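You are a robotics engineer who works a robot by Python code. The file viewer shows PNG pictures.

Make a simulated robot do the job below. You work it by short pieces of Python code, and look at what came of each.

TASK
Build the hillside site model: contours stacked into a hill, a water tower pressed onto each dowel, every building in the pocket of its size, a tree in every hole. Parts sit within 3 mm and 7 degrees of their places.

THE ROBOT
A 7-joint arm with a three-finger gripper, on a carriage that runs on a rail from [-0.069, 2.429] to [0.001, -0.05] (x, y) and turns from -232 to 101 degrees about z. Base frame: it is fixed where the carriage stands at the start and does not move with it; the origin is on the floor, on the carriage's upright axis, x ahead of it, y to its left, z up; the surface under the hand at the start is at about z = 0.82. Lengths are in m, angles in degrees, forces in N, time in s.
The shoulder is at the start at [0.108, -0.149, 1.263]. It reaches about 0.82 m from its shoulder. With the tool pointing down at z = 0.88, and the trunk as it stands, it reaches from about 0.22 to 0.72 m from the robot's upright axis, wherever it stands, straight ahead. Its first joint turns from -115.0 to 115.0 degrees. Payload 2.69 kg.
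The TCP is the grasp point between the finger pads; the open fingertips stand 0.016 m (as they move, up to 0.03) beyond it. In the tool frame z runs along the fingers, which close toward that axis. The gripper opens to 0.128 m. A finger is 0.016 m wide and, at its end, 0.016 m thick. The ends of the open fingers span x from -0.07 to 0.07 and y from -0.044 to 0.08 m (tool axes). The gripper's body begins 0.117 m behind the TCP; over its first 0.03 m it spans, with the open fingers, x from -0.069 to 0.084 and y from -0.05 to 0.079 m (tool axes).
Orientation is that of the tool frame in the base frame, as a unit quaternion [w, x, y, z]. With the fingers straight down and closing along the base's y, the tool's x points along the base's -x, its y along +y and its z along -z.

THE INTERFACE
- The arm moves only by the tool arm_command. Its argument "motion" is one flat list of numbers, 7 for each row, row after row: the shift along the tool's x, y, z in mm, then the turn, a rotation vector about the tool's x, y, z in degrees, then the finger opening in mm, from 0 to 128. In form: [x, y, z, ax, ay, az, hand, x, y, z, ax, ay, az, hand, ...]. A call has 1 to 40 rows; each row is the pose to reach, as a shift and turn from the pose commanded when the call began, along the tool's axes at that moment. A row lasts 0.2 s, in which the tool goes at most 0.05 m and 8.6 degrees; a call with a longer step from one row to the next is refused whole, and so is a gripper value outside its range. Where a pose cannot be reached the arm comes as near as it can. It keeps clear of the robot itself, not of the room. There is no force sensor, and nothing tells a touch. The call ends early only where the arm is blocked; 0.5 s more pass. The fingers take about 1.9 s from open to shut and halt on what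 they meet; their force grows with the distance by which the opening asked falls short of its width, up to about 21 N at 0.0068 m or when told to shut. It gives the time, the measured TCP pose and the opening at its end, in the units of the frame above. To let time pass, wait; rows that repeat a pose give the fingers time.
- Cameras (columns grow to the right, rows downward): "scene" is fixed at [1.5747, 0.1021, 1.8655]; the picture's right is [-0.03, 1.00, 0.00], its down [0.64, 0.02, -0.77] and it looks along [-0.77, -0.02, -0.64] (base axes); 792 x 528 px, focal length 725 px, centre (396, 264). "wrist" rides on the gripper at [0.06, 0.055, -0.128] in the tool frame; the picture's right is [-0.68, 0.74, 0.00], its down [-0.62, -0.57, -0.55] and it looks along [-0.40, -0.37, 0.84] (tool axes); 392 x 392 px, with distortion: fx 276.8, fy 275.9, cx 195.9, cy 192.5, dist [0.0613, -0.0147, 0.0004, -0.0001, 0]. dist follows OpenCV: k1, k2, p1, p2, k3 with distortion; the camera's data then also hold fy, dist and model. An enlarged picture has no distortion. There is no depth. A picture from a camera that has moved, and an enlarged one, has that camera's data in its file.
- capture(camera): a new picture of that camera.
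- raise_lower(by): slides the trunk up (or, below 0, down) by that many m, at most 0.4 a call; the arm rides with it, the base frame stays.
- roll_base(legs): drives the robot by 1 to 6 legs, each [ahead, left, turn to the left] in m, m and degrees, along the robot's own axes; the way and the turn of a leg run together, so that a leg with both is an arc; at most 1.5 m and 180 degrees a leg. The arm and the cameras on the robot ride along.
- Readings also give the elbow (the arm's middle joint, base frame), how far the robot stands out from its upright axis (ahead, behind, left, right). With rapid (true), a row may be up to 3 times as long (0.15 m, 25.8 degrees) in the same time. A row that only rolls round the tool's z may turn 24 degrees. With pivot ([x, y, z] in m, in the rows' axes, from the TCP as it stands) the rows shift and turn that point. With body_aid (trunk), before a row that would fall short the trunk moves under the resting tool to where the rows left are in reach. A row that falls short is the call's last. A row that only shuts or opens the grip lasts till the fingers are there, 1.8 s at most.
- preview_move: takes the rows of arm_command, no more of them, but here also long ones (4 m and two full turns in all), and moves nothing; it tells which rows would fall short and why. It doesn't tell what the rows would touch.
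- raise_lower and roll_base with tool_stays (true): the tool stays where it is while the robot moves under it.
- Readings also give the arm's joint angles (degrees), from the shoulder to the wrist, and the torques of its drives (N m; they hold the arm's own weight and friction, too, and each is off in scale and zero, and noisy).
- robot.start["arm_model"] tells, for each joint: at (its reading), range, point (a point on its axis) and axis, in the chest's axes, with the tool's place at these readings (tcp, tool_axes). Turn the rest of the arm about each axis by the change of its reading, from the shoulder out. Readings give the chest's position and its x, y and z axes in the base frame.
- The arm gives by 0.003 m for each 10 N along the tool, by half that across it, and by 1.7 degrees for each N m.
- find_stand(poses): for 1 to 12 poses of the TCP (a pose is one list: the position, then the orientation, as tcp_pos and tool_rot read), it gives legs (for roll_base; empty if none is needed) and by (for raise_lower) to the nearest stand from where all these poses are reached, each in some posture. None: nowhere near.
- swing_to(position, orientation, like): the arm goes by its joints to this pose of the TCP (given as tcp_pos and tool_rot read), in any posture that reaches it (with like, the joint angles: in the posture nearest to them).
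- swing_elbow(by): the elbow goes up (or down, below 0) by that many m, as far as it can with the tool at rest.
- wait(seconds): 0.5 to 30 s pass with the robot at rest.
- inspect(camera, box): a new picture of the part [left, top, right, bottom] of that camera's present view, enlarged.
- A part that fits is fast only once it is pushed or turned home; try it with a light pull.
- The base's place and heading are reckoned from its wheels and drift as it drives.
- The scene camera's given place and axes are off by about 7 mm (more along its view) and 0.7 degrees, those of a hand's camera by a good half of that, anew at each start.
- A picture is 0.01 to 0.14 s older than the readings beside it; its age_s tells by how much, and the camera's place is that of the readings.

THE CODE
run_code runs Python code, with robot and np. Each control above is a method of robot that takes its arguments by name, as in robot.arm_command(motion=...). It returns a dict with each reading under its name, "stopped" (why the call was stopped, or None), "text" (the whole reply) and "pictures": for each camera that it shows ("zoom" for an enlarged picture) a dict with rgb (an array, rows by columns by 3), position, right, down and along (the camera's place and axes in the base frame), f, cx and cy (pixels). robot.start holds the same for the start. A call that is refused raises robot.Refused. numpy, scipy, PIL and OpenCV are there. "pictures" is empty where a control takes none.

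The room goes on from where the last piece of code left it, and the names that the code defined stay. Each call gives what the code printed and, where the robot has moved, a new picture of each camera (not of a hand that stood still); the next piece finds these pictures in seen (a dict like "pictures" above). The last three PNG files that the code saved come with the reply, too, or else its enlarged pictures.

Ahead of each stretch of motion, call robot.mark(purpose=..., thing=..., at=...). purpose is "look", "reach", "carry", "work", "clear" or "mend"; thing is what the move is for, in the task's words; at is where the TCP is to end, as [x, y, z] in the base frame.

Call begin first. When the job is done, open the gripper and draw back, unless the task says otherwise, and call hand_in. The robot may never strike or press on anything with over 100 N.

Request:
begin()

```text
The code runs in /workdir/runs/start0.
time_s: 0.0
tcp_pos: [0.3643, -0.2223, 1.179]
tool_rot: [0.0, 0.0, 1.0, 0.0]
gripper_width: 0.1279
joint angles: [72.2, -56.2, 4.4, 121.5, -17.2, 63.4, -33.2]
joint torques: [0.23, -0.69, -7.75, -5.36, -0.09, -0.03, -0.05]
elbow: [0.162, -0.1624, 1.5698]
trunk travel left (down, up): [-0.9, 0.09]
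robot x, y, heading: [0.0027, 0.0018, -0.1]
stands out: [0.444, 0.219, 2.643, 0.282]
chest position: [0.0005, 0.0001, 1.283]
chest axes: [[1.0, 0.0, 0.0], [0.0, 1.0, 0.0], [0.0, 0.0, 1.0]]
at 0 s; pictures: scene, wrist
```

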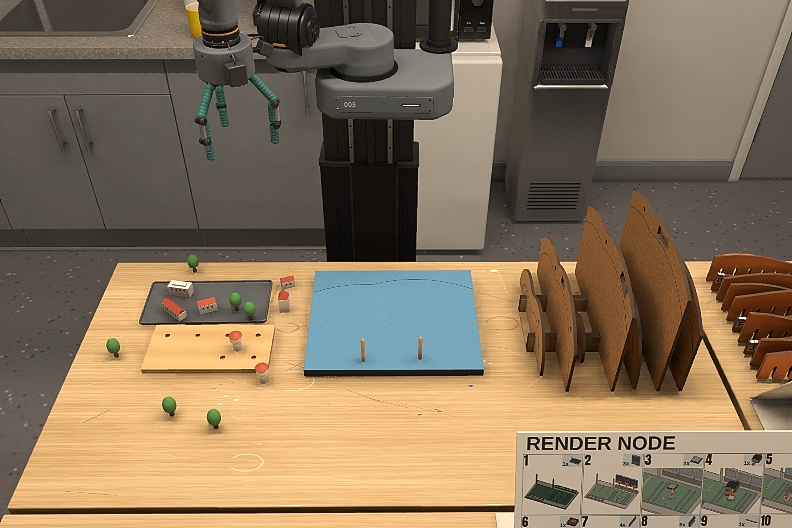

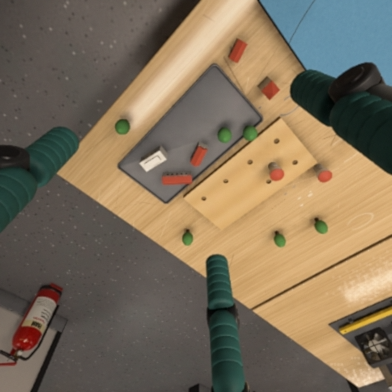

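```python
import numpy as np, cv2, json
from PIL import Image
print({k:(v if k!='pictures' else None) for k,v in robot.start.items()})
for k,v in robot.start['pictures'].items():
    print(k,{a:b for a,b in v.items() if a!='rgb'})
Z={}
def zoom(name,box,cam='scene'):
    r=robot.inspect(camera=cam,box=box)
    p=r['pictures']['zoom']
    Z[name]=p
    Image.fromarray(p['rgb']).save(name+'.png')
    print(name,p['rgb'].shape,{a:b for a,b in p.items() if a!='rgb'})
    return p
zoom('rack',[490,180,730,410]);zoom('base',[290,250,500,390]);zoom('parts',[90,240,320,440])
```

```text
{'stopped': None, 'text': 'time_s: 0.0\ntcp_pos: [0.3643, -0.2223, 1.179]\ntool_rot: [0.0, 0.0, 1.0, 0.0]\ngripper_width: 0.1279\njoint angles: [72.2, -56.2, 4.4, 121.5, -17.2, 63.4, -33.2]\njoint torques: [0.23, -0.69, -7.75, -5.36, -0.09, -0.03, -0.05]\nelbow: [0.162, -0.1624, 1.5698]\ntrunk travel left (down, up): [-0.9, 0.09]\nrobot x, y, heading: [0.0027, 0.0018, -0.1]\nstands out: [0.444, 0.219, 2.643, 0.282]\nchest position: [0.0005, 0.0001, 1.283]\nchest axes: [[1.0, 0.0, 0.0], [0.0, 1.0, 0.0], [0.0, 0.0, 1.0]]', 'time_s': 0.0, 'tcp_pos': [0.3643, -0.2223, 1.179], 'tool_rot': [0.0, 0.0, 1.0, 0.0], 'gripper_width': 0.1279, 'joint angles': [72.2, -56.2, 4.4, 121.5, -17.2, 63.4, -33.2], 'joint torques': [0.23, -0.69, -7.75, -5.36, -0.09, -0.03, -0.05], 'elbow': [0.162, -0.1624, 1.5698], 'trunk travel left (down, up)': [-0.9, 0.09], 'robot x, y, heading': [0.0027, 0.0018, -0.1], 'stands out': [0.444, 0.219, 2.643, 0.282], 'chest position': [0.0005, 0.0001, 1.283], 'chest axes': [[1.0, 0.0, 0.0], [0.0, 1.0, 0.0], [0.0, 0.0, 1.0]], 'pictures': None, 'arm_model': {'at': [72.22, -56.18, 4.38, 121.45, -17.16, 63.43, -33.21], 'range': [[-112.0, 112.0], [-135.0, 135.0], [-18.0, 155.0], [2.0, 147.0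], [-164.0, 164.0], [-164.0, 164.0], [-172.0, 172.0]], 'point': [[0.06, 0.0, -0.1], [0.108, -0.1495, -0.02], [0.108, -0.1495, 0.0], [0.1627, -0.1652, 0.2837], [0.2405, -0.1876, 0.2685], [0.364, -0.2231, 0.1757], [0.3641, -0.2231, 0.1057]], 'axis': [[0.0, 0.0, -1.0], [0.0, 0.0, -1.0], [0.2762, 0.9611, 0.0], [0.2762, 0.9611, 0.0], [0.7792, -0.224, -0.5854], [0.4746, 0.7245, -0.4999], [0.0002, 0.0002, -1.0]], 'slides': [False, False, False, False, False, False, False], 'tcp': [0.3641, -0.223, -0.1043], 'tool_axes': [[-1.0, 0.0002, -0.0002], [0.0002, 1.0, 0.0002], [0.0002, 0.0002, -1.0]]}}
scene {'position': array([1.5747, 0.1021, 1.8655]), 'right': array([-0.0288,  0.9996,  0.    ]), 'down': array([ 0.6403,  0.0184, -0.7679]), 'along': array([-0.7676, -0.0221, -0.6406]), 'f': 725.3, 'cx': 396.0, 'cy': 264.0, 'age_s': 0.084}
wrist {'position': array([ 0.3024, -0.1691,  1.3069]), 'right': array([0.677 , 0.7359, 0.0022]), 'down': array([ 0.6145, -0.567 ,  0.5486]), 'along': array([ 0.4049, -0.37  , -0.8361]), 'f': 276.8, 'cx': 195.9, 'cy': 192.5, 'fy': 275.9, 'dist': array([ 0.0613, -0.0147,  0.0004, -0.0001,  0.    ]), 'model': 'radial', 'age_s': 0.025}
rack (528, 792, 3) {'position': array([1.5747, 0.1021, 1.8655]), 'right': array([-0.0288,  0.9996,  0.    ]), 'down': array([ 0.6403,  0.0184, -0.7679]), 'along': array([-0.7676, -0.0221, -0.6406]), 'f': 1665.1, 'cx': -95.3, 'cy': 192.8, 'age_s': 0.084}
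base (528, 792, 3) {'position': array([1.5747, 0.1021, 1.8655]), 'right': array([-0.0288,  0.9996,  0.    ]), 'down': array([ 0.6403,  0.0184, -0.7679]), 'along': array([-0.7676, -0.0221, -0.6406]), 'f': 2735.5, 'cx': 399.8, 'cy': 52.8, 'age_s': 0.084}
parts (528, 792, 3) {'position': array([1.5747, 0.1021, 1.8655]), 'right': array([-0.0288,  0.9996,  0.    ]), 'down': array([ 0.6403,  0.0184, -0.7679]), 'along': array([-0.7676, -0.0221, -0.6406]), 'f': 1914.9, 'cx': 900.2, 'cy': 63.4, 'age_s': 0.084}
at 0 s; pictures: rack.png, base.png, parts.png
```

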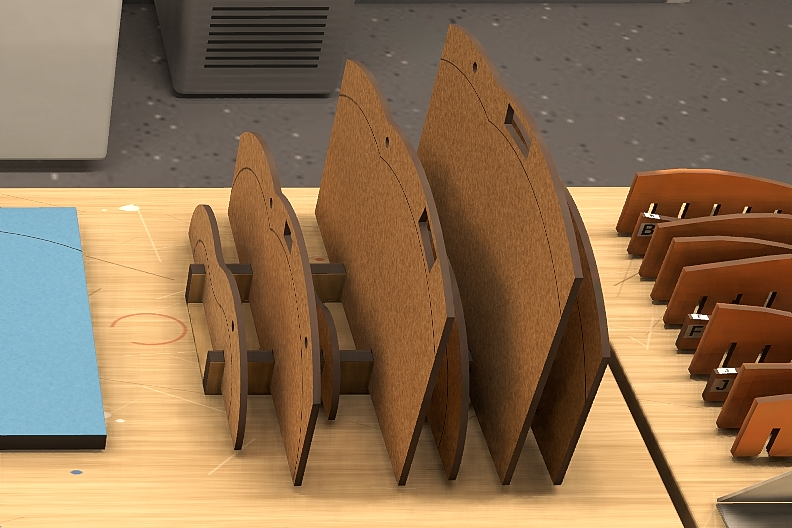

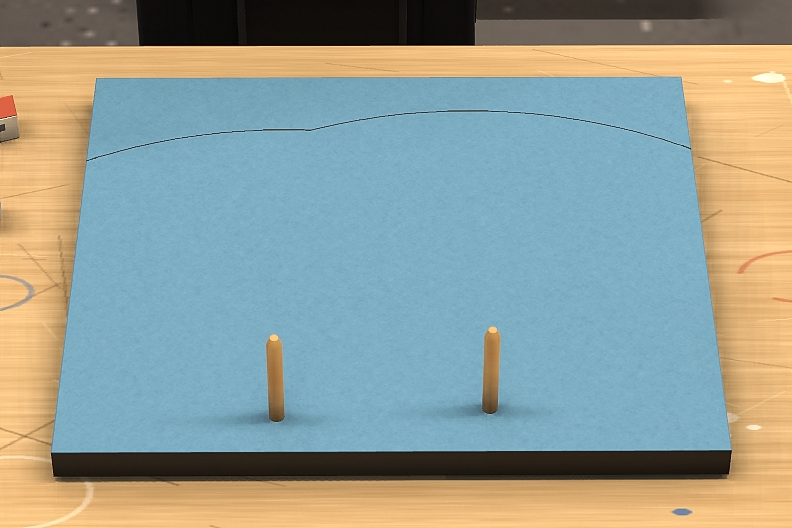

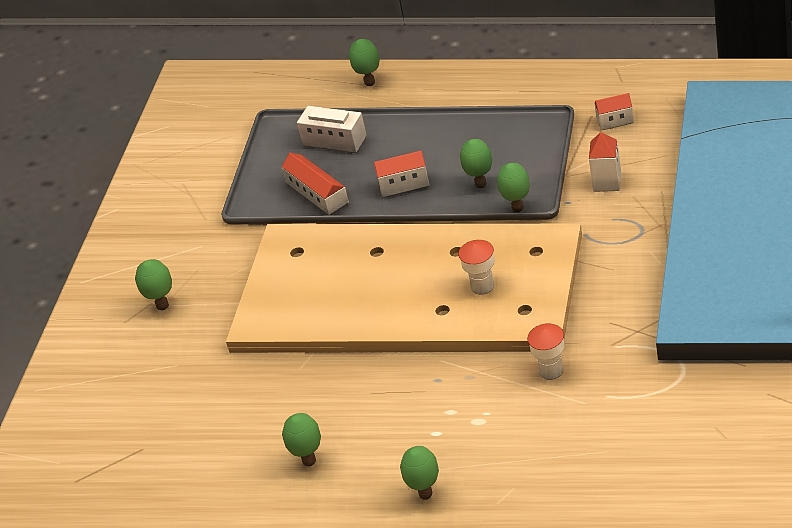

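```python
zoom('r1',[505,225,640,315]);zoom('r2',[505,305,640,395]);zoom('r3',[575,185,710,275])
```

```text
r1 (528, 792, 3) {'position': array([1.5747, 0.1021, 1.8655]), 'right': array([-0.0288,  0.9996,  0.    ]), 'down': array([ 0.6403,  0.0184, -0.7679]), 'along': array([-0.7676, -0.0221, -0.6406]), 'f': 4255.3, 'cx': -639.5, 'cy': 228.8, 'age_s': 0.084}
r2 (528, 792, 3) {'position': array([1.5747, 0.1021, 1.8655]), 'right': array([-0.0288,  0.9996,  0.    ]), 'down': array([ 0.6403,  0.0184, -0.7679]), 'along': array([-0.7676, -0.0221, -0.6406]), 'f': 4255.3, 'cx': -639.5, 'cy': -240.5, 'age_s': 0.084}
r3 (528, 792, 3) {'position': array([1.5747, 0.1021, 1.8655]), 'right': array([-0.0288,  0.9996,  0.    ]), 'down': array([ 0.6403,  0.0184, -0.7679]), 'along': array([-0.7676, -0.0221, -0.6406]), 'f': 4255.3, 'cx': -1050.1, 'cy': 463.5, 'age_s': 0.084}
at 0 s; pictures: r1.png, r2.png, r3.png
```

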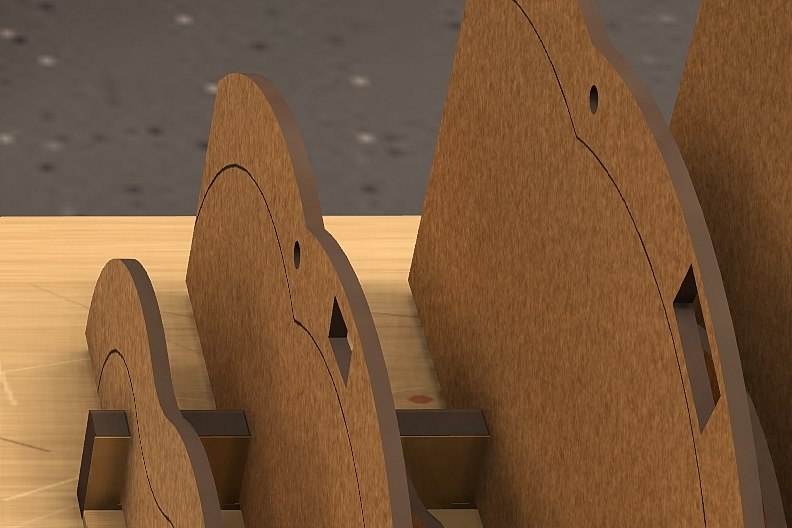

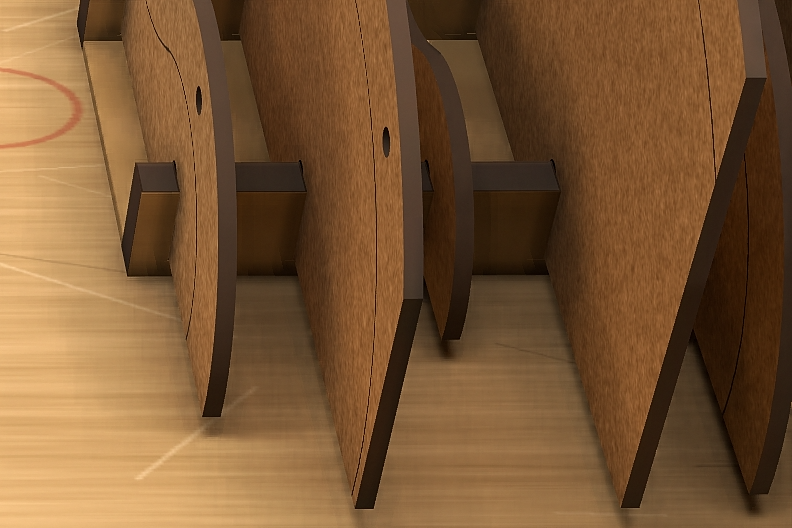

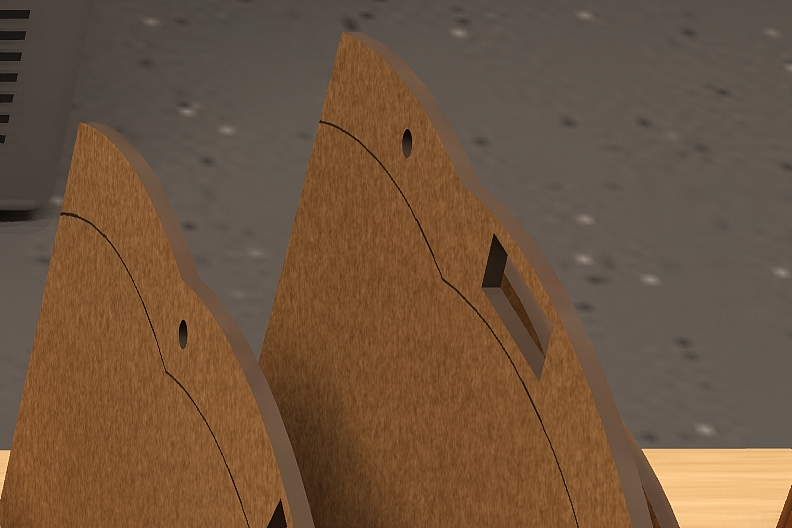

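```python
zoom('r4',[590,260,725,350]);zoom('r5',[590,310,725,400]);zoom('p1',[150,250,300,350])
```

```text
r4 (528, 792, 3) {'position': array([1.5747, 0.1021, 1.8655]), 'right': array([-0.0288,  0.9996,  0.    ]), 'down': array([ 0.6403,  0.0184, -0.7679]), 'along': array([-0.7676, -0.0221, -0.6406]), 'f': 4255.3, 'cx': -1138.1, 'cy': 23.5, 'age_s': 0.084}
r5 (528, 792, 3) {'position': array([1.5747, 0.1021, 1.8655]), 'right': array([-0.0288,  0.9996,  0.    ]), 'down': array([ 0.6403,  0.0184, -0.7679]), 'along': array([-0.7676, -0.0221, -0.6406]), 'f': 4255.3, 'cx': -1138.1, 'cy': -269.9, 'age_s': 0.084}
p1 (528, 792, 3) {'position': array([1.5747, 0.1021, 1.8655]), 'right': array([-0.0288,  0.9996,  0.    ]), 'down': array([ 0.6403,  0.0184, -0.7679]), 'along': array([-0.7676, -0.0221, -0.6406]), 'f': 3829.8, 'cx': 1298.9, 'cy': 73.9, 'age_s': 0.084}
at 0 s; pictures: r4.png, r5.png, p1.png
```

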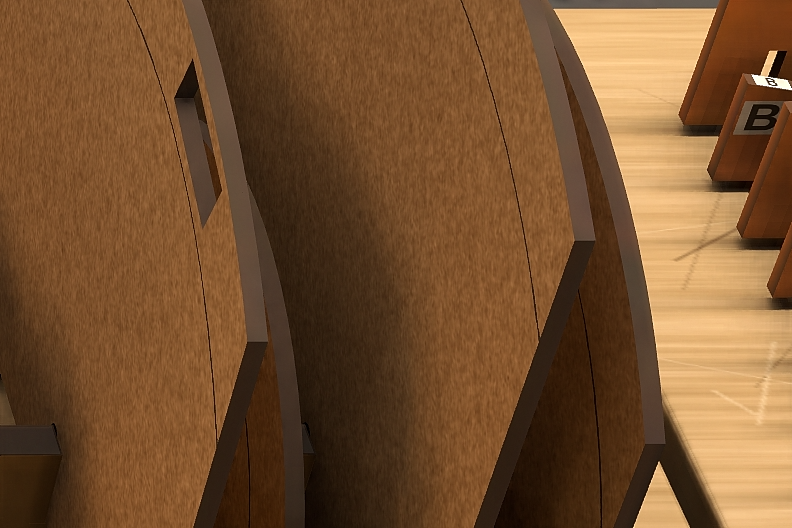

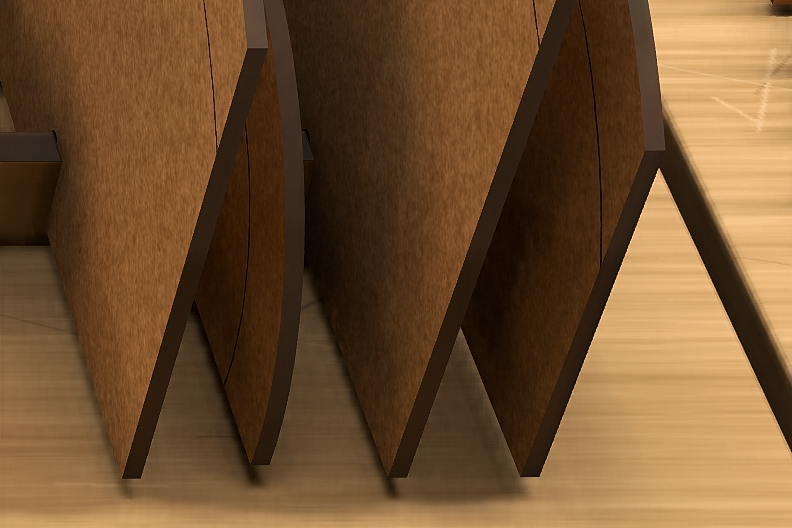

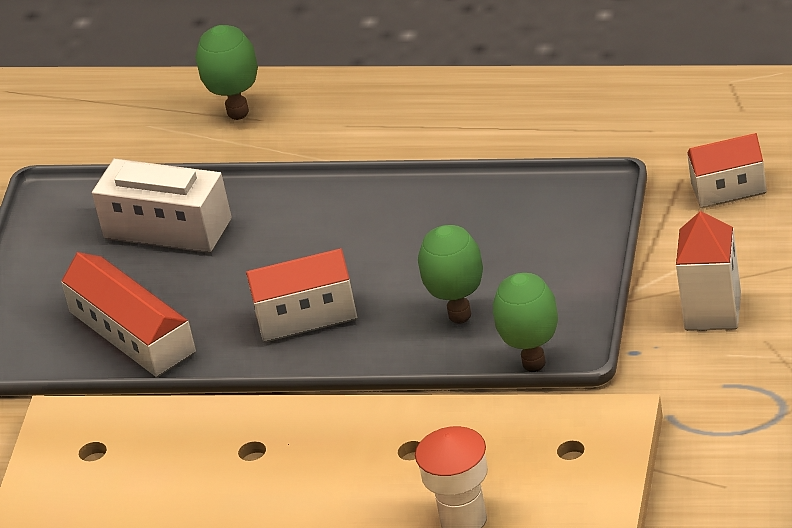

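```python
np.set_printoptions(precision=4,suppress=True,linewidth=160)
S0=robot.start['pictures']['scene']; W0=robot.start['pictures']['wrist']
def ray(p,u,v):
    if 'dist' in p and p.get('dist') is not None:
        K=np.array([[p['f'],0,p['cx']],[0,p['fy'],p['cy']],[0,0,1]])
        x,y=cv2.undistortPoints(np.array([[[u,v]]],float),K,np.array(p['dist']))[0,0]
    else:
        x=(u-p['cx'])/p['f'];y=(v-p['cy'])/p.get('fy',p['f'])
    d=np.array(p['along'])+x*np.array(p['right'])+y*np.array(p['down'])
    return np.array(p['position']),d/np.linalg.norm(d)
def onz(p,u,v,z):
    o,d=ray(p,u,v);return o+d*(z-o[2])/d[2]
def onplane(p,u,v,n,c):
    o,d=ray(p,u,v);n=np.array(n,float);return o+d*(c-o@n)/(d@n)
def proj(p,X):
    X=np.atleast_2d(X)-p['position']
    c=np.stack([X@p['right'],X@p['down'],X@p['along']],1)
    x=c[:,0]/c[:,2];y=c[:,1]/c[:,2]
    if 'dist' in p and p.get('dist') is not None:
        k1,k2,p1,p2,k3=p['dist'];r2=x*x+y*y;g=1+k1*r2+k2*r2*r2+k3*r2**3
        x,y=x*g+2*p1*x*y+p2*(r2+2*x*x),y*g+p1*(r2+2*y*y)+2*p2*x*y
    return np.stack([p['cx']+p['f']*x,p['cy']+p.get('fy',p['f'])*y],1)
def tri(obs):
    A=np.zeros((3,3));b=np.zeros(3);R=[]
    for p,u,v in obs:
        o,d=ray(p,u,v);M=np.eye(3)-np.outer(d,d);A+=M;b+=M@o;R.append((M,o))
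    X=np.linalg.solve(A,b)
    return X,[round(float(np.linalg.norm(M@(X-o))),4) for M,o in R]
B=Z['base']
for n,(u,v,z) in dict(tl=(97,78,.835),tr=(681,77,.835),bl=(51,453,.835),br=(732,450,.835),bl0=(54,476,.82),br0=(729,474,.82),d1=(277,417,.835),d2=(490,409,.835)).items(): print(n,onz(B,u,v,z))
for u,v,b in [(274,338,(277,417)),(493,330,(490,409))]:
    x=onz(B,*b,.835)[0]; print(onplane(B,u,v,[1,0,0],x))
R=Z['rack']
for u,v in [(235,449),(294,485),(326,419),(397,485),(448,479),(501,485),(553,484),(188,303),(205,394)]:print(u,v,onz(R,u,v,.823))
for u,v in [(117,263),(715,262),(9,510),(750,430)]: print(onz(S0,u,v,.82))
P=Z['parts']
for u,v in [(369,81),(161,304),(309,461),(425,494),(480,183),(517,207),(482,287),(551,372)]: print(onz(P,u,v,.82), proj(W0,onz(P,u,v,.82)))
```

```text
tl [ 0.3678 -0.1088  0.835 ]
tr [0.3572 0.2307 0.835 ]
bl [ 0.6574 -0.0989  0.835 ]
br [0.6456 0.2418 0.835 ]
bl0 [ 0.6593 -0.0984  0.82  ]
br0 [0.6482 0.2413 0.82  ]
d1 [0.6299 0.0126 0.835 ]
d2 [0.6213 0.1205 0.835 ]
[0.6299 0.0128 0.8921]
[0.6213 0.1208 0.8922]
235 449 [0.6476 0.3481 0.823 ]
294 485 [0.6847 0.391  0.823 ]
326 419 [0.612  0.4286 0.823 ]
397 485 [0.6823 0.4741 0.823 ]
448 479 [0.6748 0.5166 0.823 ]
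501 485 [0.6798 0.558  0.823 ]
553 484 [0.6776 0.6003 0.823 ]
188 303 [0.4738 0.327  0.823 ]
205 394 [0.5862 0.3301 0.823 ]
[ 0.3365 -0.5627  0.82  ]
[0.2941 0.7857 0.82  ]
[ 0.9539 -0.5352  0.82  ]
[0.7613 0.704  0.82  ]
[ 0.358  -0.3809  0.82  ] [[130.475  130.8418]]
[ 0.6158 -0.4733  0.82  ] [[190.4282 234.3656]]
[ 0.757  -0.3251  0.82  ] [[278.2984 235.5984]]
[ 0.7822 -0.2399  0.82  ] [[317.112  222.7023]]
[ 0.4795 -0.2628  0.82  ] [[222.8778 135.8284]]
[ 0.5058 -0.2285  0.82  ] [[246.4222 133.7292]]
[ 0.5918 -0.239   0.82  ] [[268.3743 167.5011]]
[ 0.6731 -0.1734  0.82  ] [[319.5112 174.1014]]
at 0 s; pictures: none, as the robot has not moved
```

```python
zoom('g1',[150,20,360,165]);zoom('w1',[100,20,340,260],'wrist');zoom('w2',[0,0,392,392],'wrist')
```

```text
g1 (528, 792, 3) {'position': array([1.5747, 0.1021, 1.8655]), 'right': array([-0.0288,  0.9996,  0.    ]), 'down': array([ 0.6403,  0.0184, -0.7679]), 'along': array([-0.7676, -0.0221, -0.6406]), 'f': 2641.2, 'cx': 909.4, 'cy': 888.5, 'age_s': 0.084}
w1 (392, 392, 3) {'position': array([ 0.3024, -0.1691,  1.3069]), 'right': array([0.677 , 0.7359, 0.0022]), 'down': array([ 0.6145, -0.567 ,  0.5486]), 'along': array([ 0.4049, -0.37  , -0.8361]), 'f': 457.9, 'cx': 157.3, 'cy': 280.3, 'age_s': 0.025}
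w2 (392, 392, 3) {'position': array([ 0.3024, -0.1691,  1.3069]), 'right': array([0.677 , 0.7359, 0.0022]), 'down': array([ 0.6145, -0.567 ,  0.5486]), 'along': array([ 0.4049, -0.37  , -0.8361]), 'f': 283.1, 'cx': 195.7, 'cy': 192.7, 'age_s': 0.025}
at 0 s; pictures: g1.png, w1.png, w2.png
```

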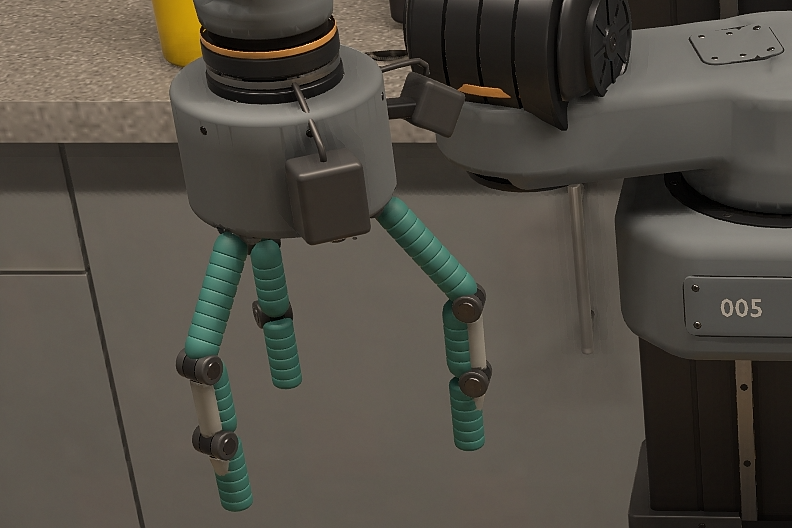

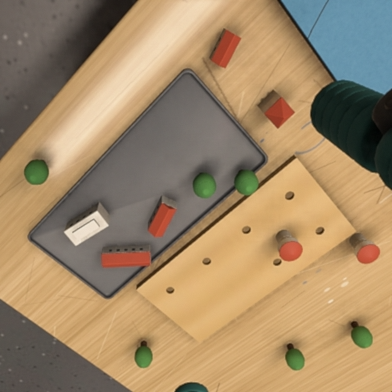

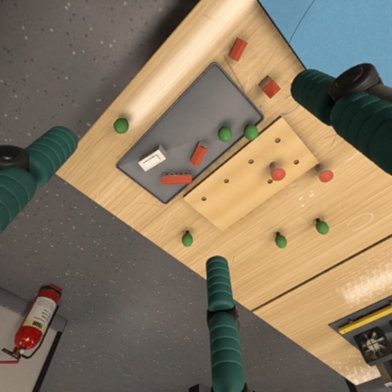

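```python
from PIL import ImageDraw
def Rz(a):
    a=np.radians(a);return np.array([[np.cos(a),-np.sin(a),0],[np.sin(a),np.cos(a),0],[0,0,1]])
def rectify(p,O,U,V,ur,vr,s=2000,grid=None):
    # image with u to the right, v upward
    us=np.arange(ur[0],ur[1],1/s);vs=np.arange(vr[1],vr[0],-1/s)
    uu,vv=np.meshgrid(us,vs)
    X=np.array(O)+uu.reshape(-1,1)*np.array(U)+vv.reshape(-1,1)*np.array(V)
    q=proj(p,X).astype(np.float32).reshape(len(vs),len(us),2)-0.5
    im=cv2.remap(p['rgb'],q[...,0],q[...,1],cv2.INTER_CUBIC)
    if grid:
        im=im.copy()
        for g in np.arange(np.ceil(ur[0]/grid)*grid,ur[1],grid):
            x=int(round((g-ur[0])*s));cv2.line(im,(x,0),(x,8),(255,255,0),1);cv2.putText(im,'%d'%round(g*1000),(x+2,18),0,0.35,(255,255,0),1)
        for g in np.arange(np.ceil(vr[0]/grid)*grid,vr[1],grid):
            y=int(round((vr[1]-g)*s));cv2.line(im,(0,y),(8,y),(255,255,0),1);cv2.putText(im,'%d'%round(g*1000),(10,y+4),0,0.35,(255,255,0),1)
    return im
def save(im,name): Image.fromarray(im).save(name+'.png')
# mosaic of the scene at 6x
def mosaic(box,k=5.5):
    l,t,r,b=box
    w=int(792/k);h=int(528/k)
    tiles=[]
    for x in range(l,r,w-4):
        for y in range(t,b,h-4):
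            x0=min(x,792-w);y0=min(y,528-h)
            tiles.append(robot.inspect(camera='scene',box=[x0,y0,x0+w,y0+h])['pictures']['zoom'])
    f=tiles[0]['f'];kk=f/725.3
    out=np.zeros((int((b-t)*kk),int((r-l)*kk),3),np.uint8)
    cx=(396-l)*kk;cy=(264-t)*kk
    for p in tiles:
        M=np.array([[1,0,cx-p['cx']],[0,1,cy-p['cy']]],float)
        im=cv2.warpAffine(p['rgb'],M,out.shape[1::-1],flags=cv2.INTER_LINEAR)
        m=np.zeros(p['rgb'].shape[:2],np.uint8);m[3:-3,3:-3]=255
        m=cv2.warpAffine(m,M,out.shape[1::-1])==255
        out[m]=im[m]
    q=dict(tiles[0]);q.update(rgb=out,cx=cx,cy=cy)
    return q
MR=mosaic([505,180,720,400]);print(MR['rgb'].shape)
wx=Rz(2)[:,0];wy=Rz(2)[:,1];ez=np.array([0,0,1.])
c0=np.array([0.6823,0.4741,0.823])-0.17*wx
ims=[]
for k in [5,3,6,1,4,0,2]:
    ims.append(rectify(MR,c0+wy*(k-3)*0.042,wx,ez,(-0.19,0.19),(-0.01,0.29),1500,0.05))
save(np.vstack([np.hstack(ims[:2]),np.hstack(ims[2:4])]),'a');save(np.vstack([np.hstack(ims[4:6]),np.hstack([ims[6],ims[6]*0])]),'b')
save(MR['rgb'],'c')
```

```text
(1210, 1182, 3)
at 0 s; pictures: a.png, b.png, c.png
```

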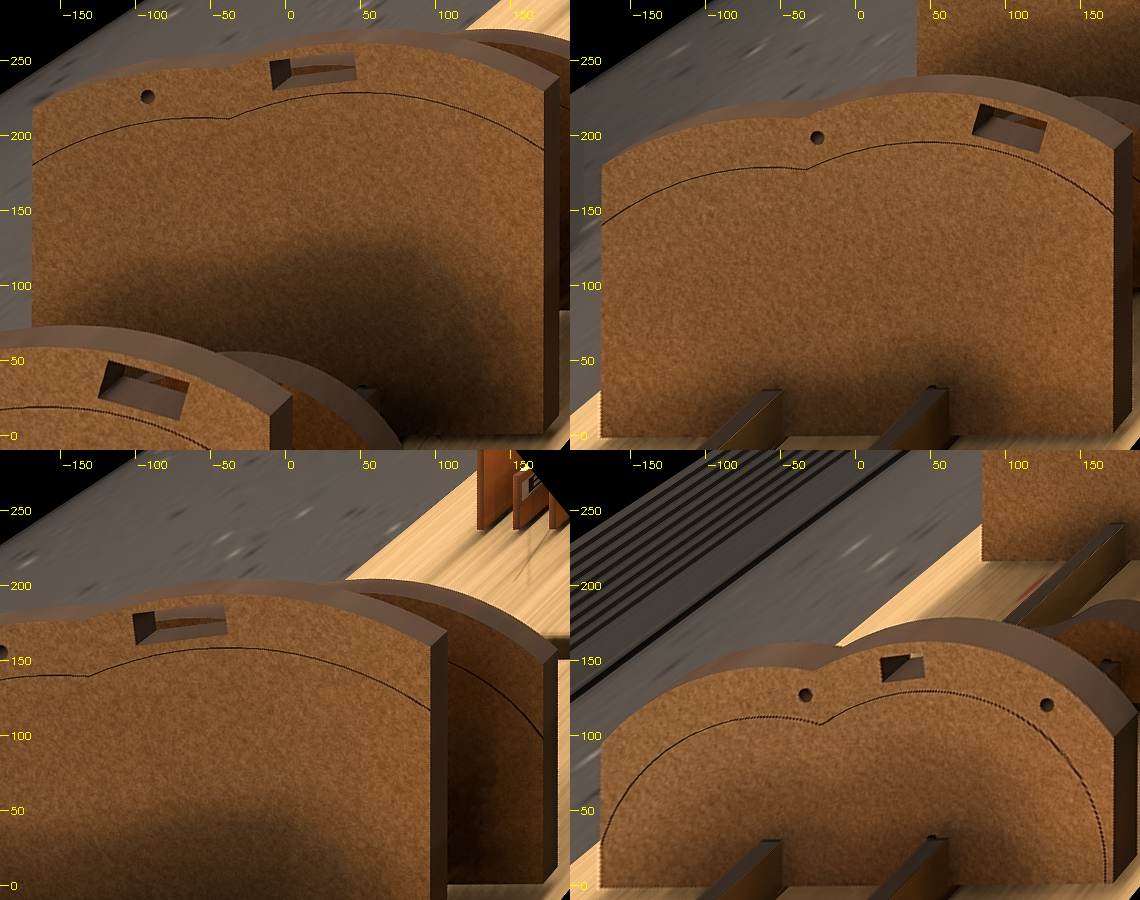

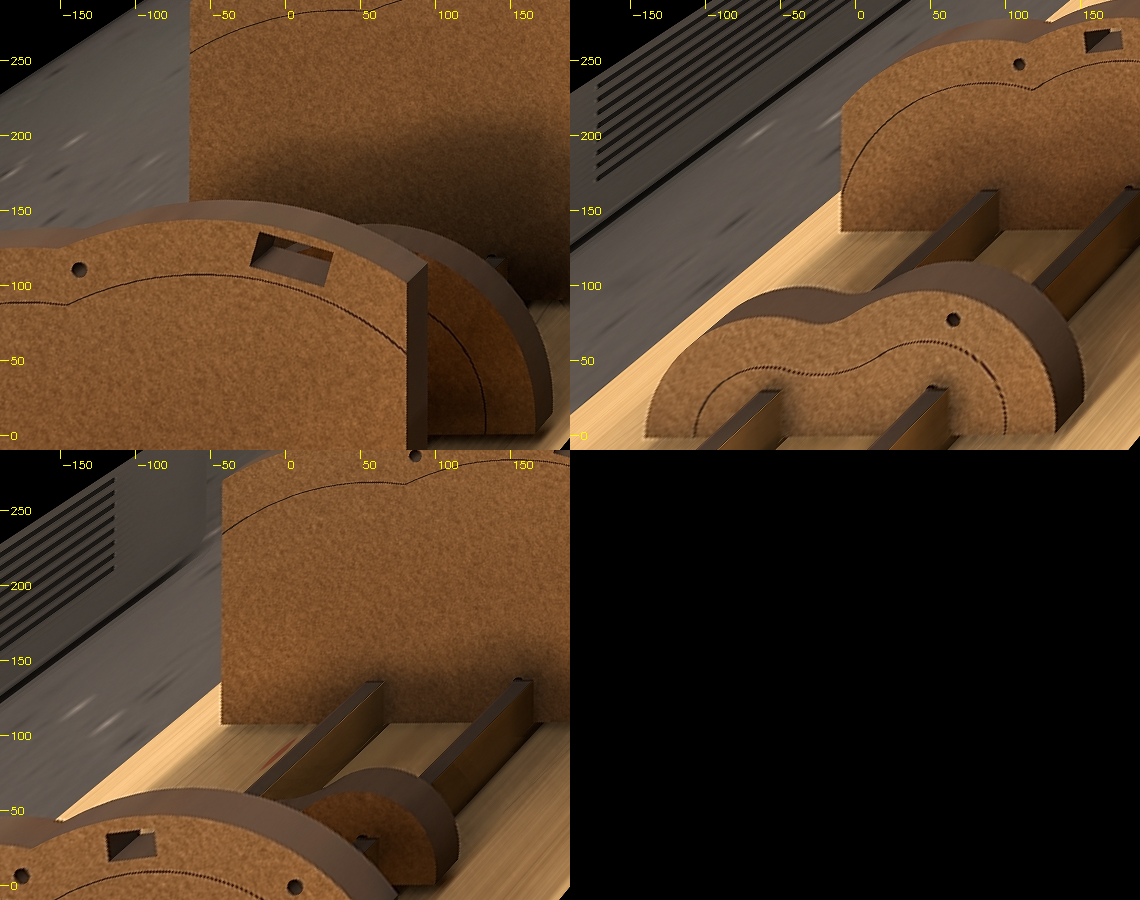

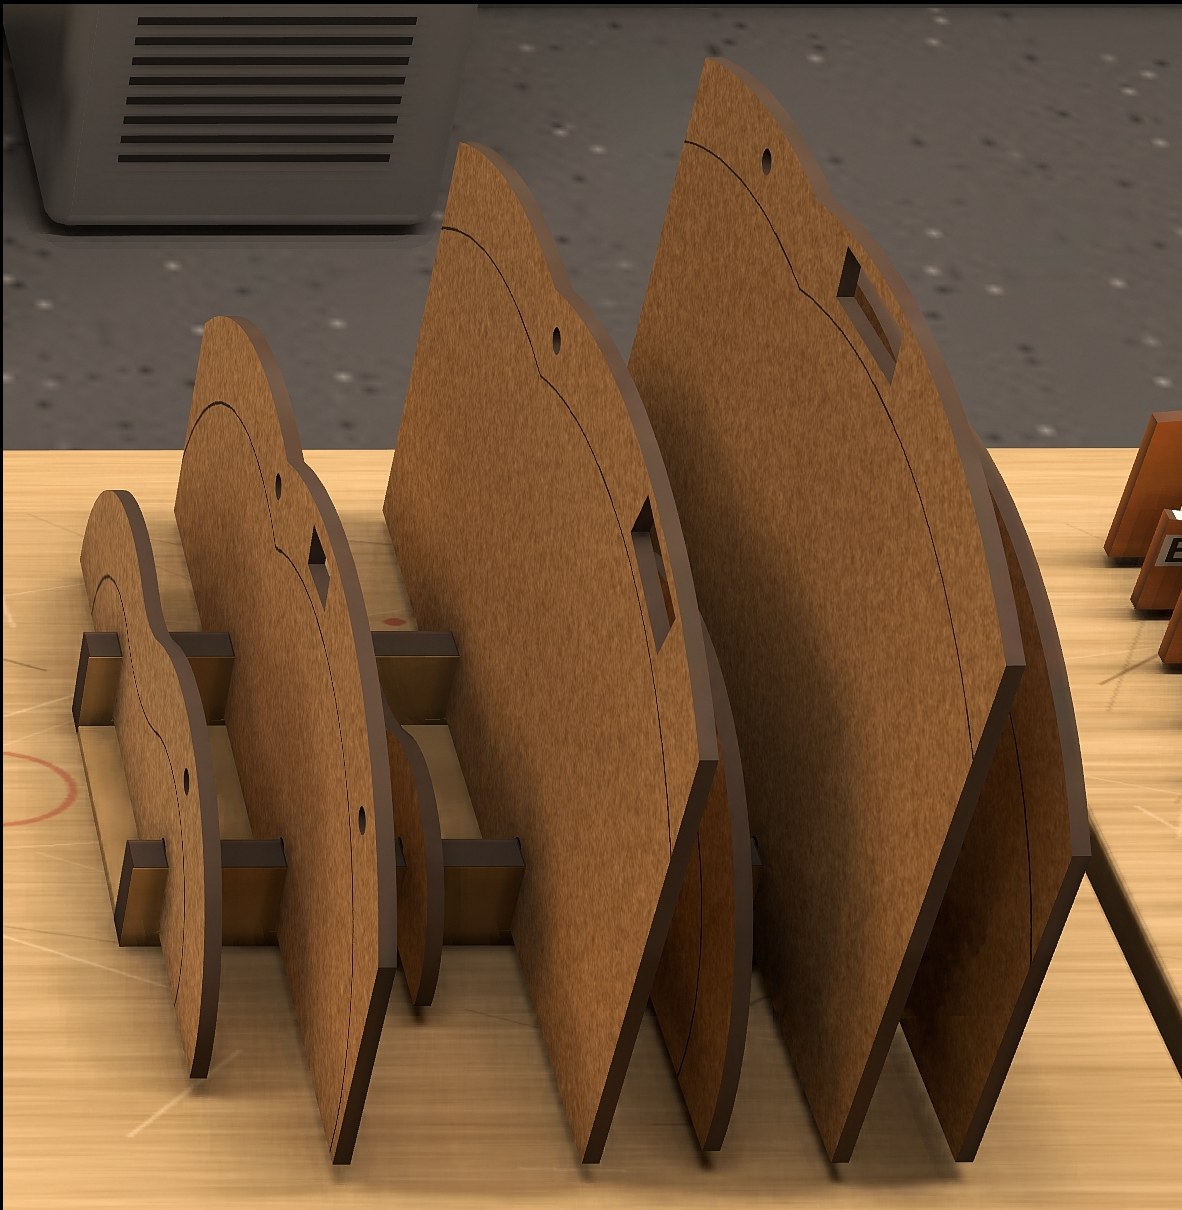

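```python
from scipy.spatial.transform import Rotation as Rot, Slerp
from scipy.optimize import least_squares
AM=robot.start['arm_model']
Q0=np.array(AM['at']);QR=np.array(AM['range']);AP=np.array(AM['point']);AX=np.array(AM['axis']);AX/=np.linalg.norm(AX,axis=1)[:,None]
TR0=Rot.from_matrix(np.array(AM['tool_axes']).T).as_matrix();TP0=np.array(AM['tcp'])
def rod(a,t):
    K=np.array([[0,-a[2],a[1]],[a[2],0,-a[0]],[-a[1],a[0],0]]);return np.eye(3)+np.sin(t)*K+(1-np.cos(t))*K@K
def fk(q,cp,cR):
    R=cR.copy();t=np.array(cp,float);pts=[];axs=[]
    for i in range(7):
        pts.append(R@AP[i]+t);axs.append(R@AX[i])
        r=rod(AX[i],np.radians(q[i]-Q0[i]))
        t=t+R@(AP[i]-r@AP[i]);R=R@r
    return R@TP0+t,R@TR0,np.array(pts),np.array(axs)
def ik(p,Rm,q,cp,cR,it=60,qn=None,kn=0.0):
    q=np.array(q,float)
    for _ in range(it):
        pp,RR,pts,axs=fk(q,cp,cR)
        e=np.r_[p-pp,0.3*Rot.from_matrix(Rm@RR.T).as_rotvec()]
        if np.linalg.norm(e)<1e-5 and kn==0:break
        J=np.vstack([np.cross(axs,pp-pts).T,0.3*axs.T])
        Ji=J.T@np.linalg.inv(J@J.T+1e-4*np.eye(6))
        dq=Ji@e
        if kn:
            mid=QR.mean(1);half=(QR[:,1]-QR[:,0])/2
            g=-((q-mid)/half)**3*kn
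            dq+=(np.eye(7)-Ji@J)@g
        dq*=min(1,0.3/max(1e-9,np.abs(dq).max()))
        q=np.clip(q+np.degrees(dq),QR[:,0],QR[:,1])
    return q,np.linalg.norm(e)
def q2R(q): return Rot.from_quat([q[1],q[2],q[3],q[0]]).as_matrix()
def R2q(R):
    x,y,z,w=Rot.from_matrix(R).as_quat();return [float(w),float(x),float(y),float(z)]
print(fk(Q0,[0.0005,0.0001,1.283],np.eye(3))[:2])
Rpick=np.stack([wx,-wy,-ez],1)
def Rplace(t,wx_=None):
    wx_=wx if wx_ is None else wx_
    wy_=np.cross(ez,wx_)
    t=np.radians(t);z=np.cos(t)*wx_-np.sin(t)*ez;return np.stack([wy_,np.cross(z,wy_),z],1)
Hs=[.262,.229,.196,.163,.130,.097,.063];slots=[5,3,6,1,4,0,2]
back=np.array([0.6515,0.0715,0.835])
def slerp(R0,R1,s): return Rot.from_rotvec(s*Rot.from_matrix(R1@R0.T).as_rotvec()).as_matrix()@R0
def seq(i):
    H=Hs[i];g=H-min(0.03,H*0.15)
    p0=c0+wy*(slots[i]-3)*0.042+ez*g
    lift=(Hs[i+1] if i<6 else 0.03)+0.015
    p1=p0+ez*lift
    p2=back-wx*g+ez*0.11;p3=back-wx*g+ez*(0.022+0.006*i)
    out=[(p0+(p1-p0)*s,Rpick) for s in np.linspace(0,1,4)]
    out+=[(p1+(p2-p1)*s,slerp(Rpick,Rplace(7),s)) for s in np.linspace(0,1,8)[1:]]
    out+=[(p3,Rplace(7)),(p3-wx*0.07,Rplace(7))]
    return out
for ys in [0.35,0.42,0.5]:
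  for hd in [0,-30]:
   for dz in [0,-0.08]:
    cp=np.array([-0.028*ys,ys,1.283+dz]);cR=Rz(hd)
    res=[]
    for i in [0,3,6]:
        q=np.array([30,-30,20,110,0,60,147.]);m=999;em=0
        for k,(p,Rm) in enumerate(seq(i)):
            q,e=ik(p,Rm,q,cp,cR,it=60 if k==0 else 15,kn=0.1)
            m=min(m,np.minimum(q-QR[:,0],QR[:,1]-q).min());em=max(em,e)
        res.append((round(m),round(em,3),np.round(q).astype(int).tolist()))
    print(ys,hd,dz,res)
```

```text
(array([ 0.3646, -0.2229,  1.1787]), array([[-1.    ,  0.0002,  0.0002],
       [ 0.0002,  1.    ,  0.0002],
       [-0.0002,  0.0002, -1.    ]]))
0.35 0 0 [(0, np.float64(0.815), [-63, 133, 140, 3, -116, -163, 165]), (0, np.float64(0.195), [29, 67, 112, 84, -66, -97, 103]), (0, np.float64(0.079), [13, 67, 108, 81, -49, -102, 113])]
0.35 0 -0.08 [(0, np.float64(0.0), [44, 72, 100, 105, -88, -86, 92]), (8, np.float64(0.0), [29, 66, 96, 107, -65, -97, 95]), (0, np.float64(0.081), [9, 71, 91, 101, -49, -102, 110])]
0.35 -30 0 [(0, np.float64(0.33), [16, 71, 118, 86, -89, -86, 93]), (0, np.float64(0.317), [-1, 66, 113, 90, -64, -97, 96]), (0, np.float64(0.361), [-22, 69, 108, 85, -46, -103, 110])]
0.35 -30 -0.08 [(0, np.float64(0.331), [13, 75, 102, 109, -89, -82, 85]), (0, np.float64(0.301), [-6, 71, 97, 111, -64, -96, 91]), (0, np.float64(0.348), [-24, 72, 92, 106, -46, -104, 106])]
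0.42 0 0 [(1, np.float64(0.0), [57, 47, 116, 73, -76, -97, 111]), (10, np.float64(0.0), [44, 44, 112, 77, -59, -100, 112]), (0, np.float64(0.005), [32, 45, 108, 74, -47, -100, 119])]
0.42 0 -0.08 [(0, np.float64(0.154), [25, 86, 99, 78, 35, 101, -119]), (0, np.float64(0.09), [5, 92, 97, 73, 49, 102, -112]), (14, np.float64(0.0), [27, 51, 91, 95, -48, -101, 116])]
0.42 -30 0 [(0, np.float64(0.017), [26, 49, 116, 79, -76, -94, 104]), (12, np.float64(0.0), [10, 48, 112, 82, -58, -100, 107]), (0, np.float64(0.303), [-5, 50, 108, 78, -46, -102, 116])]
0.42 -30 -0.08 [(0, np.float64(0.507), [65, -18, 102, 108, -41, -109, 96]), (1, np.float64(0.0), [5, 55, 95, 103, -60, -99, 102]), (0, np.float64(0.293), [-9, 56, 91, 98, -46, -102, 113])]
0.5 0 0 [(4, np.float64(0.0), [54, 48, 121, 42, 42, 106, -107]), (7, np.float64(0.0), [39, 52, 118, 43, 54, 102, -102]), (18, np.float64(0.0), [52, 19, 111, 58, -46, -96, 130])]
0.5 0 -0.08 [(15, np.float64(0.0), [35, 70, 103, 61, 37, 107, -108]), (14, np.float64(0.0), [18, 76, 102, 55, 49, 104, -100]), (18, np.float64(0.0), [44, 30, 93, 81, -47, -98, 126])]
0.5 -30 0 [(0, np.float64(0.145), [37, 29, 116, 64, -67, -100, 120]), (7, np.float64(0.0), [25, 27, 112, 67, -54, -100, 121]), (14, np.float64(0.0), [16, 24, 109, 66, -44, -98, 125])]
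0.5 -30 -0.08 [(0, np.float64(0.121), [65, -15, 98, 93, -49, -102, 110]), (0, np.float64(0.035), [58, -23, 95, 93, -34, -104, 115]), (13, np.float64(0.0), [9, 35, 92, 87, -45, -99, 122])]
at 0 s; pictures: none, as the robot has not moved
```

```python
WC0=AP[5].copy()
S_0=np.array([0.108,-0.1495,0.0]);E_0=AP[3].copy()
h0=np.array([WC0[0]-S_0[0],WC0[1]-S_0[1]]);h0/=np.linalg.norm(h0)
def pl(v): return np.array([v[:2]@h0,v[2]])
L1=np.linalg.norm(pl(E_0-S_0));L2=np.linalg.norm(pl(WC0-E_0))
a1=np.arctan2(*pl(E_0-S_0));a2=np.arctan2(*pl(WC0-E_0))  # angle from vertical toward ahead
LW=np.linalg.norm(WC0-TP0)
def wrap(a): return (a+180)%360-180
def sub1(k,p,q):
    p=p-k*(k@p);q=q-k*(k@q);return np.arctan2(k@np.cross(p,q),p@q)
def aik(p,Rm,q1,cp,cR):
    p=cR.T@(p-cp);Rm=cR.T@Rm
    W=p-LW*Rm[:,2]
    r1=rod(AX[0],np.radians(q1-Q0[0]));Wl=r1.T@(W-AP[0])+AP[0]
    d=Wl-S_0;rho=np.hypot(d[0],d[1]);D=np.linalg.norm(d)
    if D>L1+L2 or D<abs(L1-L2):return []
    t2=sub1(AX[1],np.r_[h0,0],d)
    el=np.arccos(np.clip((D*D-L1*L1-L2*L2)/(2*L1*L2),-1,1))
    b=np.arctan2(rho,d[2])-np.arctan2(L2*np.sin(el),L1+L2*np.cos(el))
    t3=b-a1;t4=el-(a2-a1)
    R4=r1@rod(AX[1],t2)@rod(AX[2],t3)@rod(AX[3],t4)
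    M=R4.T@Rm@TR0.T
    k5,k6,k7=AX[4],AX[5],AX[6];tgt=M@k7
    c=k5@k6;al=(c*(k6@k7)-k5@tgt)/(c*c-1);be=(c*(k5@tgt)-k6@k7)/(c*c-1)
    cr=np.cross(k5,k6);g2=(1-al*al-be*be-2*al*be*c)/(cr@cr)
    if g2<0:return []
    out=[]
    for sg in (1,-1):
        zz=al*k5+be*k6+sg*np.sqrt(g2)*cr
        t6=sub1(k6,k7,zz);t5=sub1(k5,zz,tgt)
        N=(rod(k5,t5)@rod(k6,t6)).T@M;x=np.array([1.,0,0]);t7=sub1(k7,x,N@x)
        q=wrap(Q0+np.degrees([np.radians(q1-Q0[0]),t2,t3,t4,t5,t6,t7]))
        out.append(q)
    return out
print(L1,L2,LW,aik(np.array([0.3646,-0.2229,1.1787]),TR0,72.22,np.array([0.0005,0.0001,1.283]),np.eye(3)))
def marg(q): return np.minimum(q-QR[:,0],QR[:,1]-q).min()
def best(p,Rm,cp,cR,br):
    c=[q for q1 in range(-110,111,5) for q in aik(p,Rm,q1,cp,cR) if np.sign(q[5])==br]
    if not c:return None
    return max(c,key=marg)
cp=np.array([-0.012,0.45,1.283-0.05])
for br in (1,-1):
  for i in (0,6):
    print('branch',br,'sheet',i)
    for p,Rm in seq(i):
        q=best(p,Rm,cp,np.eye(3),br);print(p,None if q is None else (np.round(q).astype(int),round(marg(q))))
```

```text
0.2893514633858701 0.23566522731099834 0.28000003571428345 [array([  72.22  ,  -56.1917,    4.3855,  121.443 , -162.8096,  -63.4385, -178.8438]), array([ 72.22  , -56.1917,   4.3855, 121.443 , -17.1606,  63.4318, -33.1989])]
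branch 1 sheet 0
[0.5095 0.5521 1.055 ] (array([-90,  97,  48,  66, -22,  78, 149]), 22)
[0.5095 0.5521 1.1363] (array([-80,  87,  38,  67, -27,  90, 144]), 28)
[0.5095 0.5521 1.2177] (array([-75,  82,  35,  51, -38, 115, 133]), 37)
[0.5095 0.5521 1.299 ] (array([-40,  40,  18,  60, -46, 128, 133]), 36)
[0.4966 0.4823 1.2484] (array([-75,  88,  21,  70, -33,  93, 128]), 37)
[0.4838 0.4125 1.1979] (array([-80, 103,  14,  98, -19,  50, 125]), 32)
[0.471  0.3427 1.1473] (array([-70, 109,  11, 124,  46,  12,  58]), 23)
[0.4581 0.2729 1.0967] (array([-60, 121,  25, 134, 111,  42, -55]), 13)
[0.4453 0.203  1.0461] (array([-35, 119,  46, 131,  88,  72, -91]), 16)
[0.4325 0.1332 0.9956] (array([  -5,  102,   67,  115,   65,   87, -110]), 32)
[0.4196 0.0634 0.945 ] (array([  20,   79,   88,   86,   47,  101, -116]), 56)
[0.4196 0.0634 0.857 ] (array([  40,   55,  105,   77,   52,  100, -122]), 50)
[0.3497 0.061  0.857 ] (array([  45,   62,  105,   76,   41,  100, -121]), 50)
branch 1 sheet 6
[0.5139 0.4262 0.8765] (array([-80, 102,  71,  64, -14,  53, 142]), 30)
[0.5139 0.4262 0.8915] (array([-80, 102,  68,  65, -14,  54, 141]), 31)
[0.5139 0.4262 0.9065] (array([-80, 102,  66,  66, -15,  56, 141]), 31)
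[0.5139 0.4262 0.9215] (array([-80, 102,  64,  66, -15,  58, 140]), 32)
[0.5259 0.3753 0.9249] (array([-75, 101,  57,  85, -14,  29, 140]), 32)
[0.5379 0.3243 0.9283] (array([  75,  -90,   51,  109,  -89,   22, -113]), 37)
[0.5499 0.2734 0.9316] (array([  85,  -95,   54,  113, -139,   34,  -85]), 25)
[0.5619 0.2224 0.9349] (array([-50, 102,  62, 108, 131,  50, -73]), 33)
[0.574  0.1715 0.9383] (array([-30,  93,  70, 106, 110,  70, -90]), 41)
[0.586  0.1206 0.9416] (array([ -10,   80,   79,   95,   91,   84, -100]), 52)
[0.598  0.0696 0.945 ] (array([  15,   56,   90,   79,   76,   95, -107]), 65)
[0.598  0.0696 0.893 ] (array([  35,   29,   98,   77,   83,   97, -115]), 57)
[0.528  0.0672 0.893 ] (array([  20,   61,   99,   74,   66,   99, -113]), 56)
branch -1 sheet 0
[0.5095 0.5521 1.055 ] (array([  80, -111,   61,   39, -151,  -96,   58]), 13)
[0.5095 0.5521 1.1363] (array([  75, -106,   60,   21, -137, -123,   72]), 19)
[0.5095 0.5521 1.2177] (array([ -80,   87,   40,   42, -138, -121,   33]), 26)
[0.5095 0.5521 1.299 ] (array([ -45,   46,   20,   56, -133, -130,   44]), 31)
[0.4966 0.4823 1.2484] (array([  80, -111,   44,   29, -146, -129,   62]), 18)
[0.4838 0.4125 1.1979] (array([ 30, -58,  -7, 123, 169, -63,  37]), -5)
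[0.471  0.3427 1.1473] (array([  85, -112,   12,  123,  131,  -41,   50]), 23)
[0.4581 0.2729 1.0967] (array([-60, 121,  25, 134, -47, -42, 147]), 13)
[0.4453 0.203  1.0461] (array([-35, 119,  46, 131, -52, -72, 129]), 16)
[0.4325 0.1332 0.9956] (array([ -5, 102,  67, 115, -64, -87, 121]), 32)
[0.4196 0.0634 0.945 ] (array([  30,   68,   87,   94,  -69, -100,  120]), 52)
[0.4196 0.0634 0.857 ] (array([  55,   34,  105,   84,  -59, -100,  112]), 50)
[0.3497 0.061  0.857 ] (array([ 60,  42, 105,  84, -73, -97, 111]), 50)
branch -1 sheet 6
[0.5139 0.4262 0.8765] (array([ -95,  116,   83,   34, -159,  -74,   -2]), 5)
[0.5139 0.4262 0.8915] (array([ -95,  116,   80,   37, -159,  -74,   -2]), 5)
[0.5139 0.4262 0.9065] (array([ 105, -119,   86,   21, -155,  -87,   38]), 7)
[0.5139 0.4262 0.9215] (array([ 105, -119,   82,   25, -155,  -87,   37]), 7)
[0.5259 0.3753 0.9249] (array([ 45, -58,  45, 119, 132, -15,  55]), 28)
[0.5379 0.3243 0.9283] (array([-60,  92,  52, 107,   1,  -5, 126]), 40)
[0.5499 0.2734 0.9316] (array([-55,  96,  55, 112, -14, -30, 134]), 35)
[0.5619 0.2224 0.9349] (array([-45,  98,  61, 112, -21, -53, 132]), 35)
[0.574  0.1715 0.9383] (array([-30,  93,  70, 106, -31, -70, 129]), 41)
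[0.586  0.1206 0.9416] (array([ -5,  75,  79,  99, -39, -86, 126]), 46)
[0.598  0.0696 0.945 ] (array([  55,    0,   87,   94,  -26, -101,  120]), 52)
[0.598  0.0696 0.893 ] (array([ 55,   0,  98,  81, -27, -99, 121]), 51)
[0.528  0.0672 0.893 ] (array([  55,   12,   97,   90,  -36, -103,  116]), 56)
at 0 s; pictures: none, as the robot has not moved
```

```python
CMD=[np.array(robot.start['tcp_pos']),q2R(robot.start['tool_rot'])]
LAST=robot.start
def torows(poses,hand,cmd=None):
    p0,R0=CMD if cmd is None else cmd
    out=[]
    for i,(p,Rm) in enumerate(poses):
        h=hand[i] if hasattr(hand,'__len__') else hand
        out+=list(R0.T@(p-p0)*1000)+list(np.degrees(Rot.from_matrix(R0.T@Rm).as_rotvec()))+[h]
    return [float(x) for x in out]
def Ryp(yaw,pitch,wx_=None):
    wx_=wx if wx_ is None else wx_
    wy_=np.cross(ez,wx_)
    return rod(wy_,-np.radians(pitch))@Rz(yaw)@np.stack([wx_,-wy_,-ez],1)
print(Ryp(90,83)-Rplace(7))
def ss(x): x=np.clip(x,0,1);return x*x*(3-2*x)
def carry(i,p1,p2,tilt,n=12):
    out=[]
    for s in np.linspace(0,1,n+1)[1:]:
        a=ss(s/0.75);b=ss((s-0.3)/0.7)
        p=np.array([p1[0]+(p2[0]-p1[0])*s,p1[1]+(p2[1]-p1[1])*ss(s/0.8),p1[2]+(p2[2]-p1[2])*ss((s-0.15)/0.85)])
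        out.append((p,Ryp(90*ss((s-0.05)/0.8),(90-tilt)*b)))
    return out
def seq2(i):
    H=Hs[i];g=H-min(0.03,H*0.15)
    p0=c0+wy*(slots[i]-3)*0.042+ez*g
    lift=(Hs[i+1] if i<6 else 0.05)+0.015
    p1=p0+ez*lift
    p2=back-wx*g+ez*0.11;p3=back-wx*g+ez*(0.022+0.006*i)
    return [(p0+ez*0.08,Rpick),(p0,Rpick),(p1,Rpick)]+carry(i,p1,p2,7)+[(p3,Rplace(7)),(p3-wx*0.07,Rplace(7))]
for ys,dz in [(0.47,0),(0.47,-0.06)]:
  for i in (0,6):
    off=np.array([-0.028*ys,ys,dz])
    sq=[(p-off,Rm) for p,Rm in seq2(i)]
    pre=[(CMD[0]+(sq[0][0]-CMD[0])*s,Rz(-178*s)@CMD[1]) for s in (0.33,0.66)]
    r=robot.preview_move(motion=torows(pre+sq,60))
    print(ys,dz,i,r['text'])
print(r.keys())
```

```text
[[ 0. -0.  0.]
 [ 0. -0.  0.]
 [ 0.  0.  0.]]
0.47 0 0 every row is in reach
0.47 0 6 every row is in reach
0.47 -0.06 0 every row is in reach
0.47 -0.06 6 every row is in reach
dict_keys(['stopped', 'text', 'every row is in reach', 'pictures'])
at 0 s; pictures: scene, wrist
```

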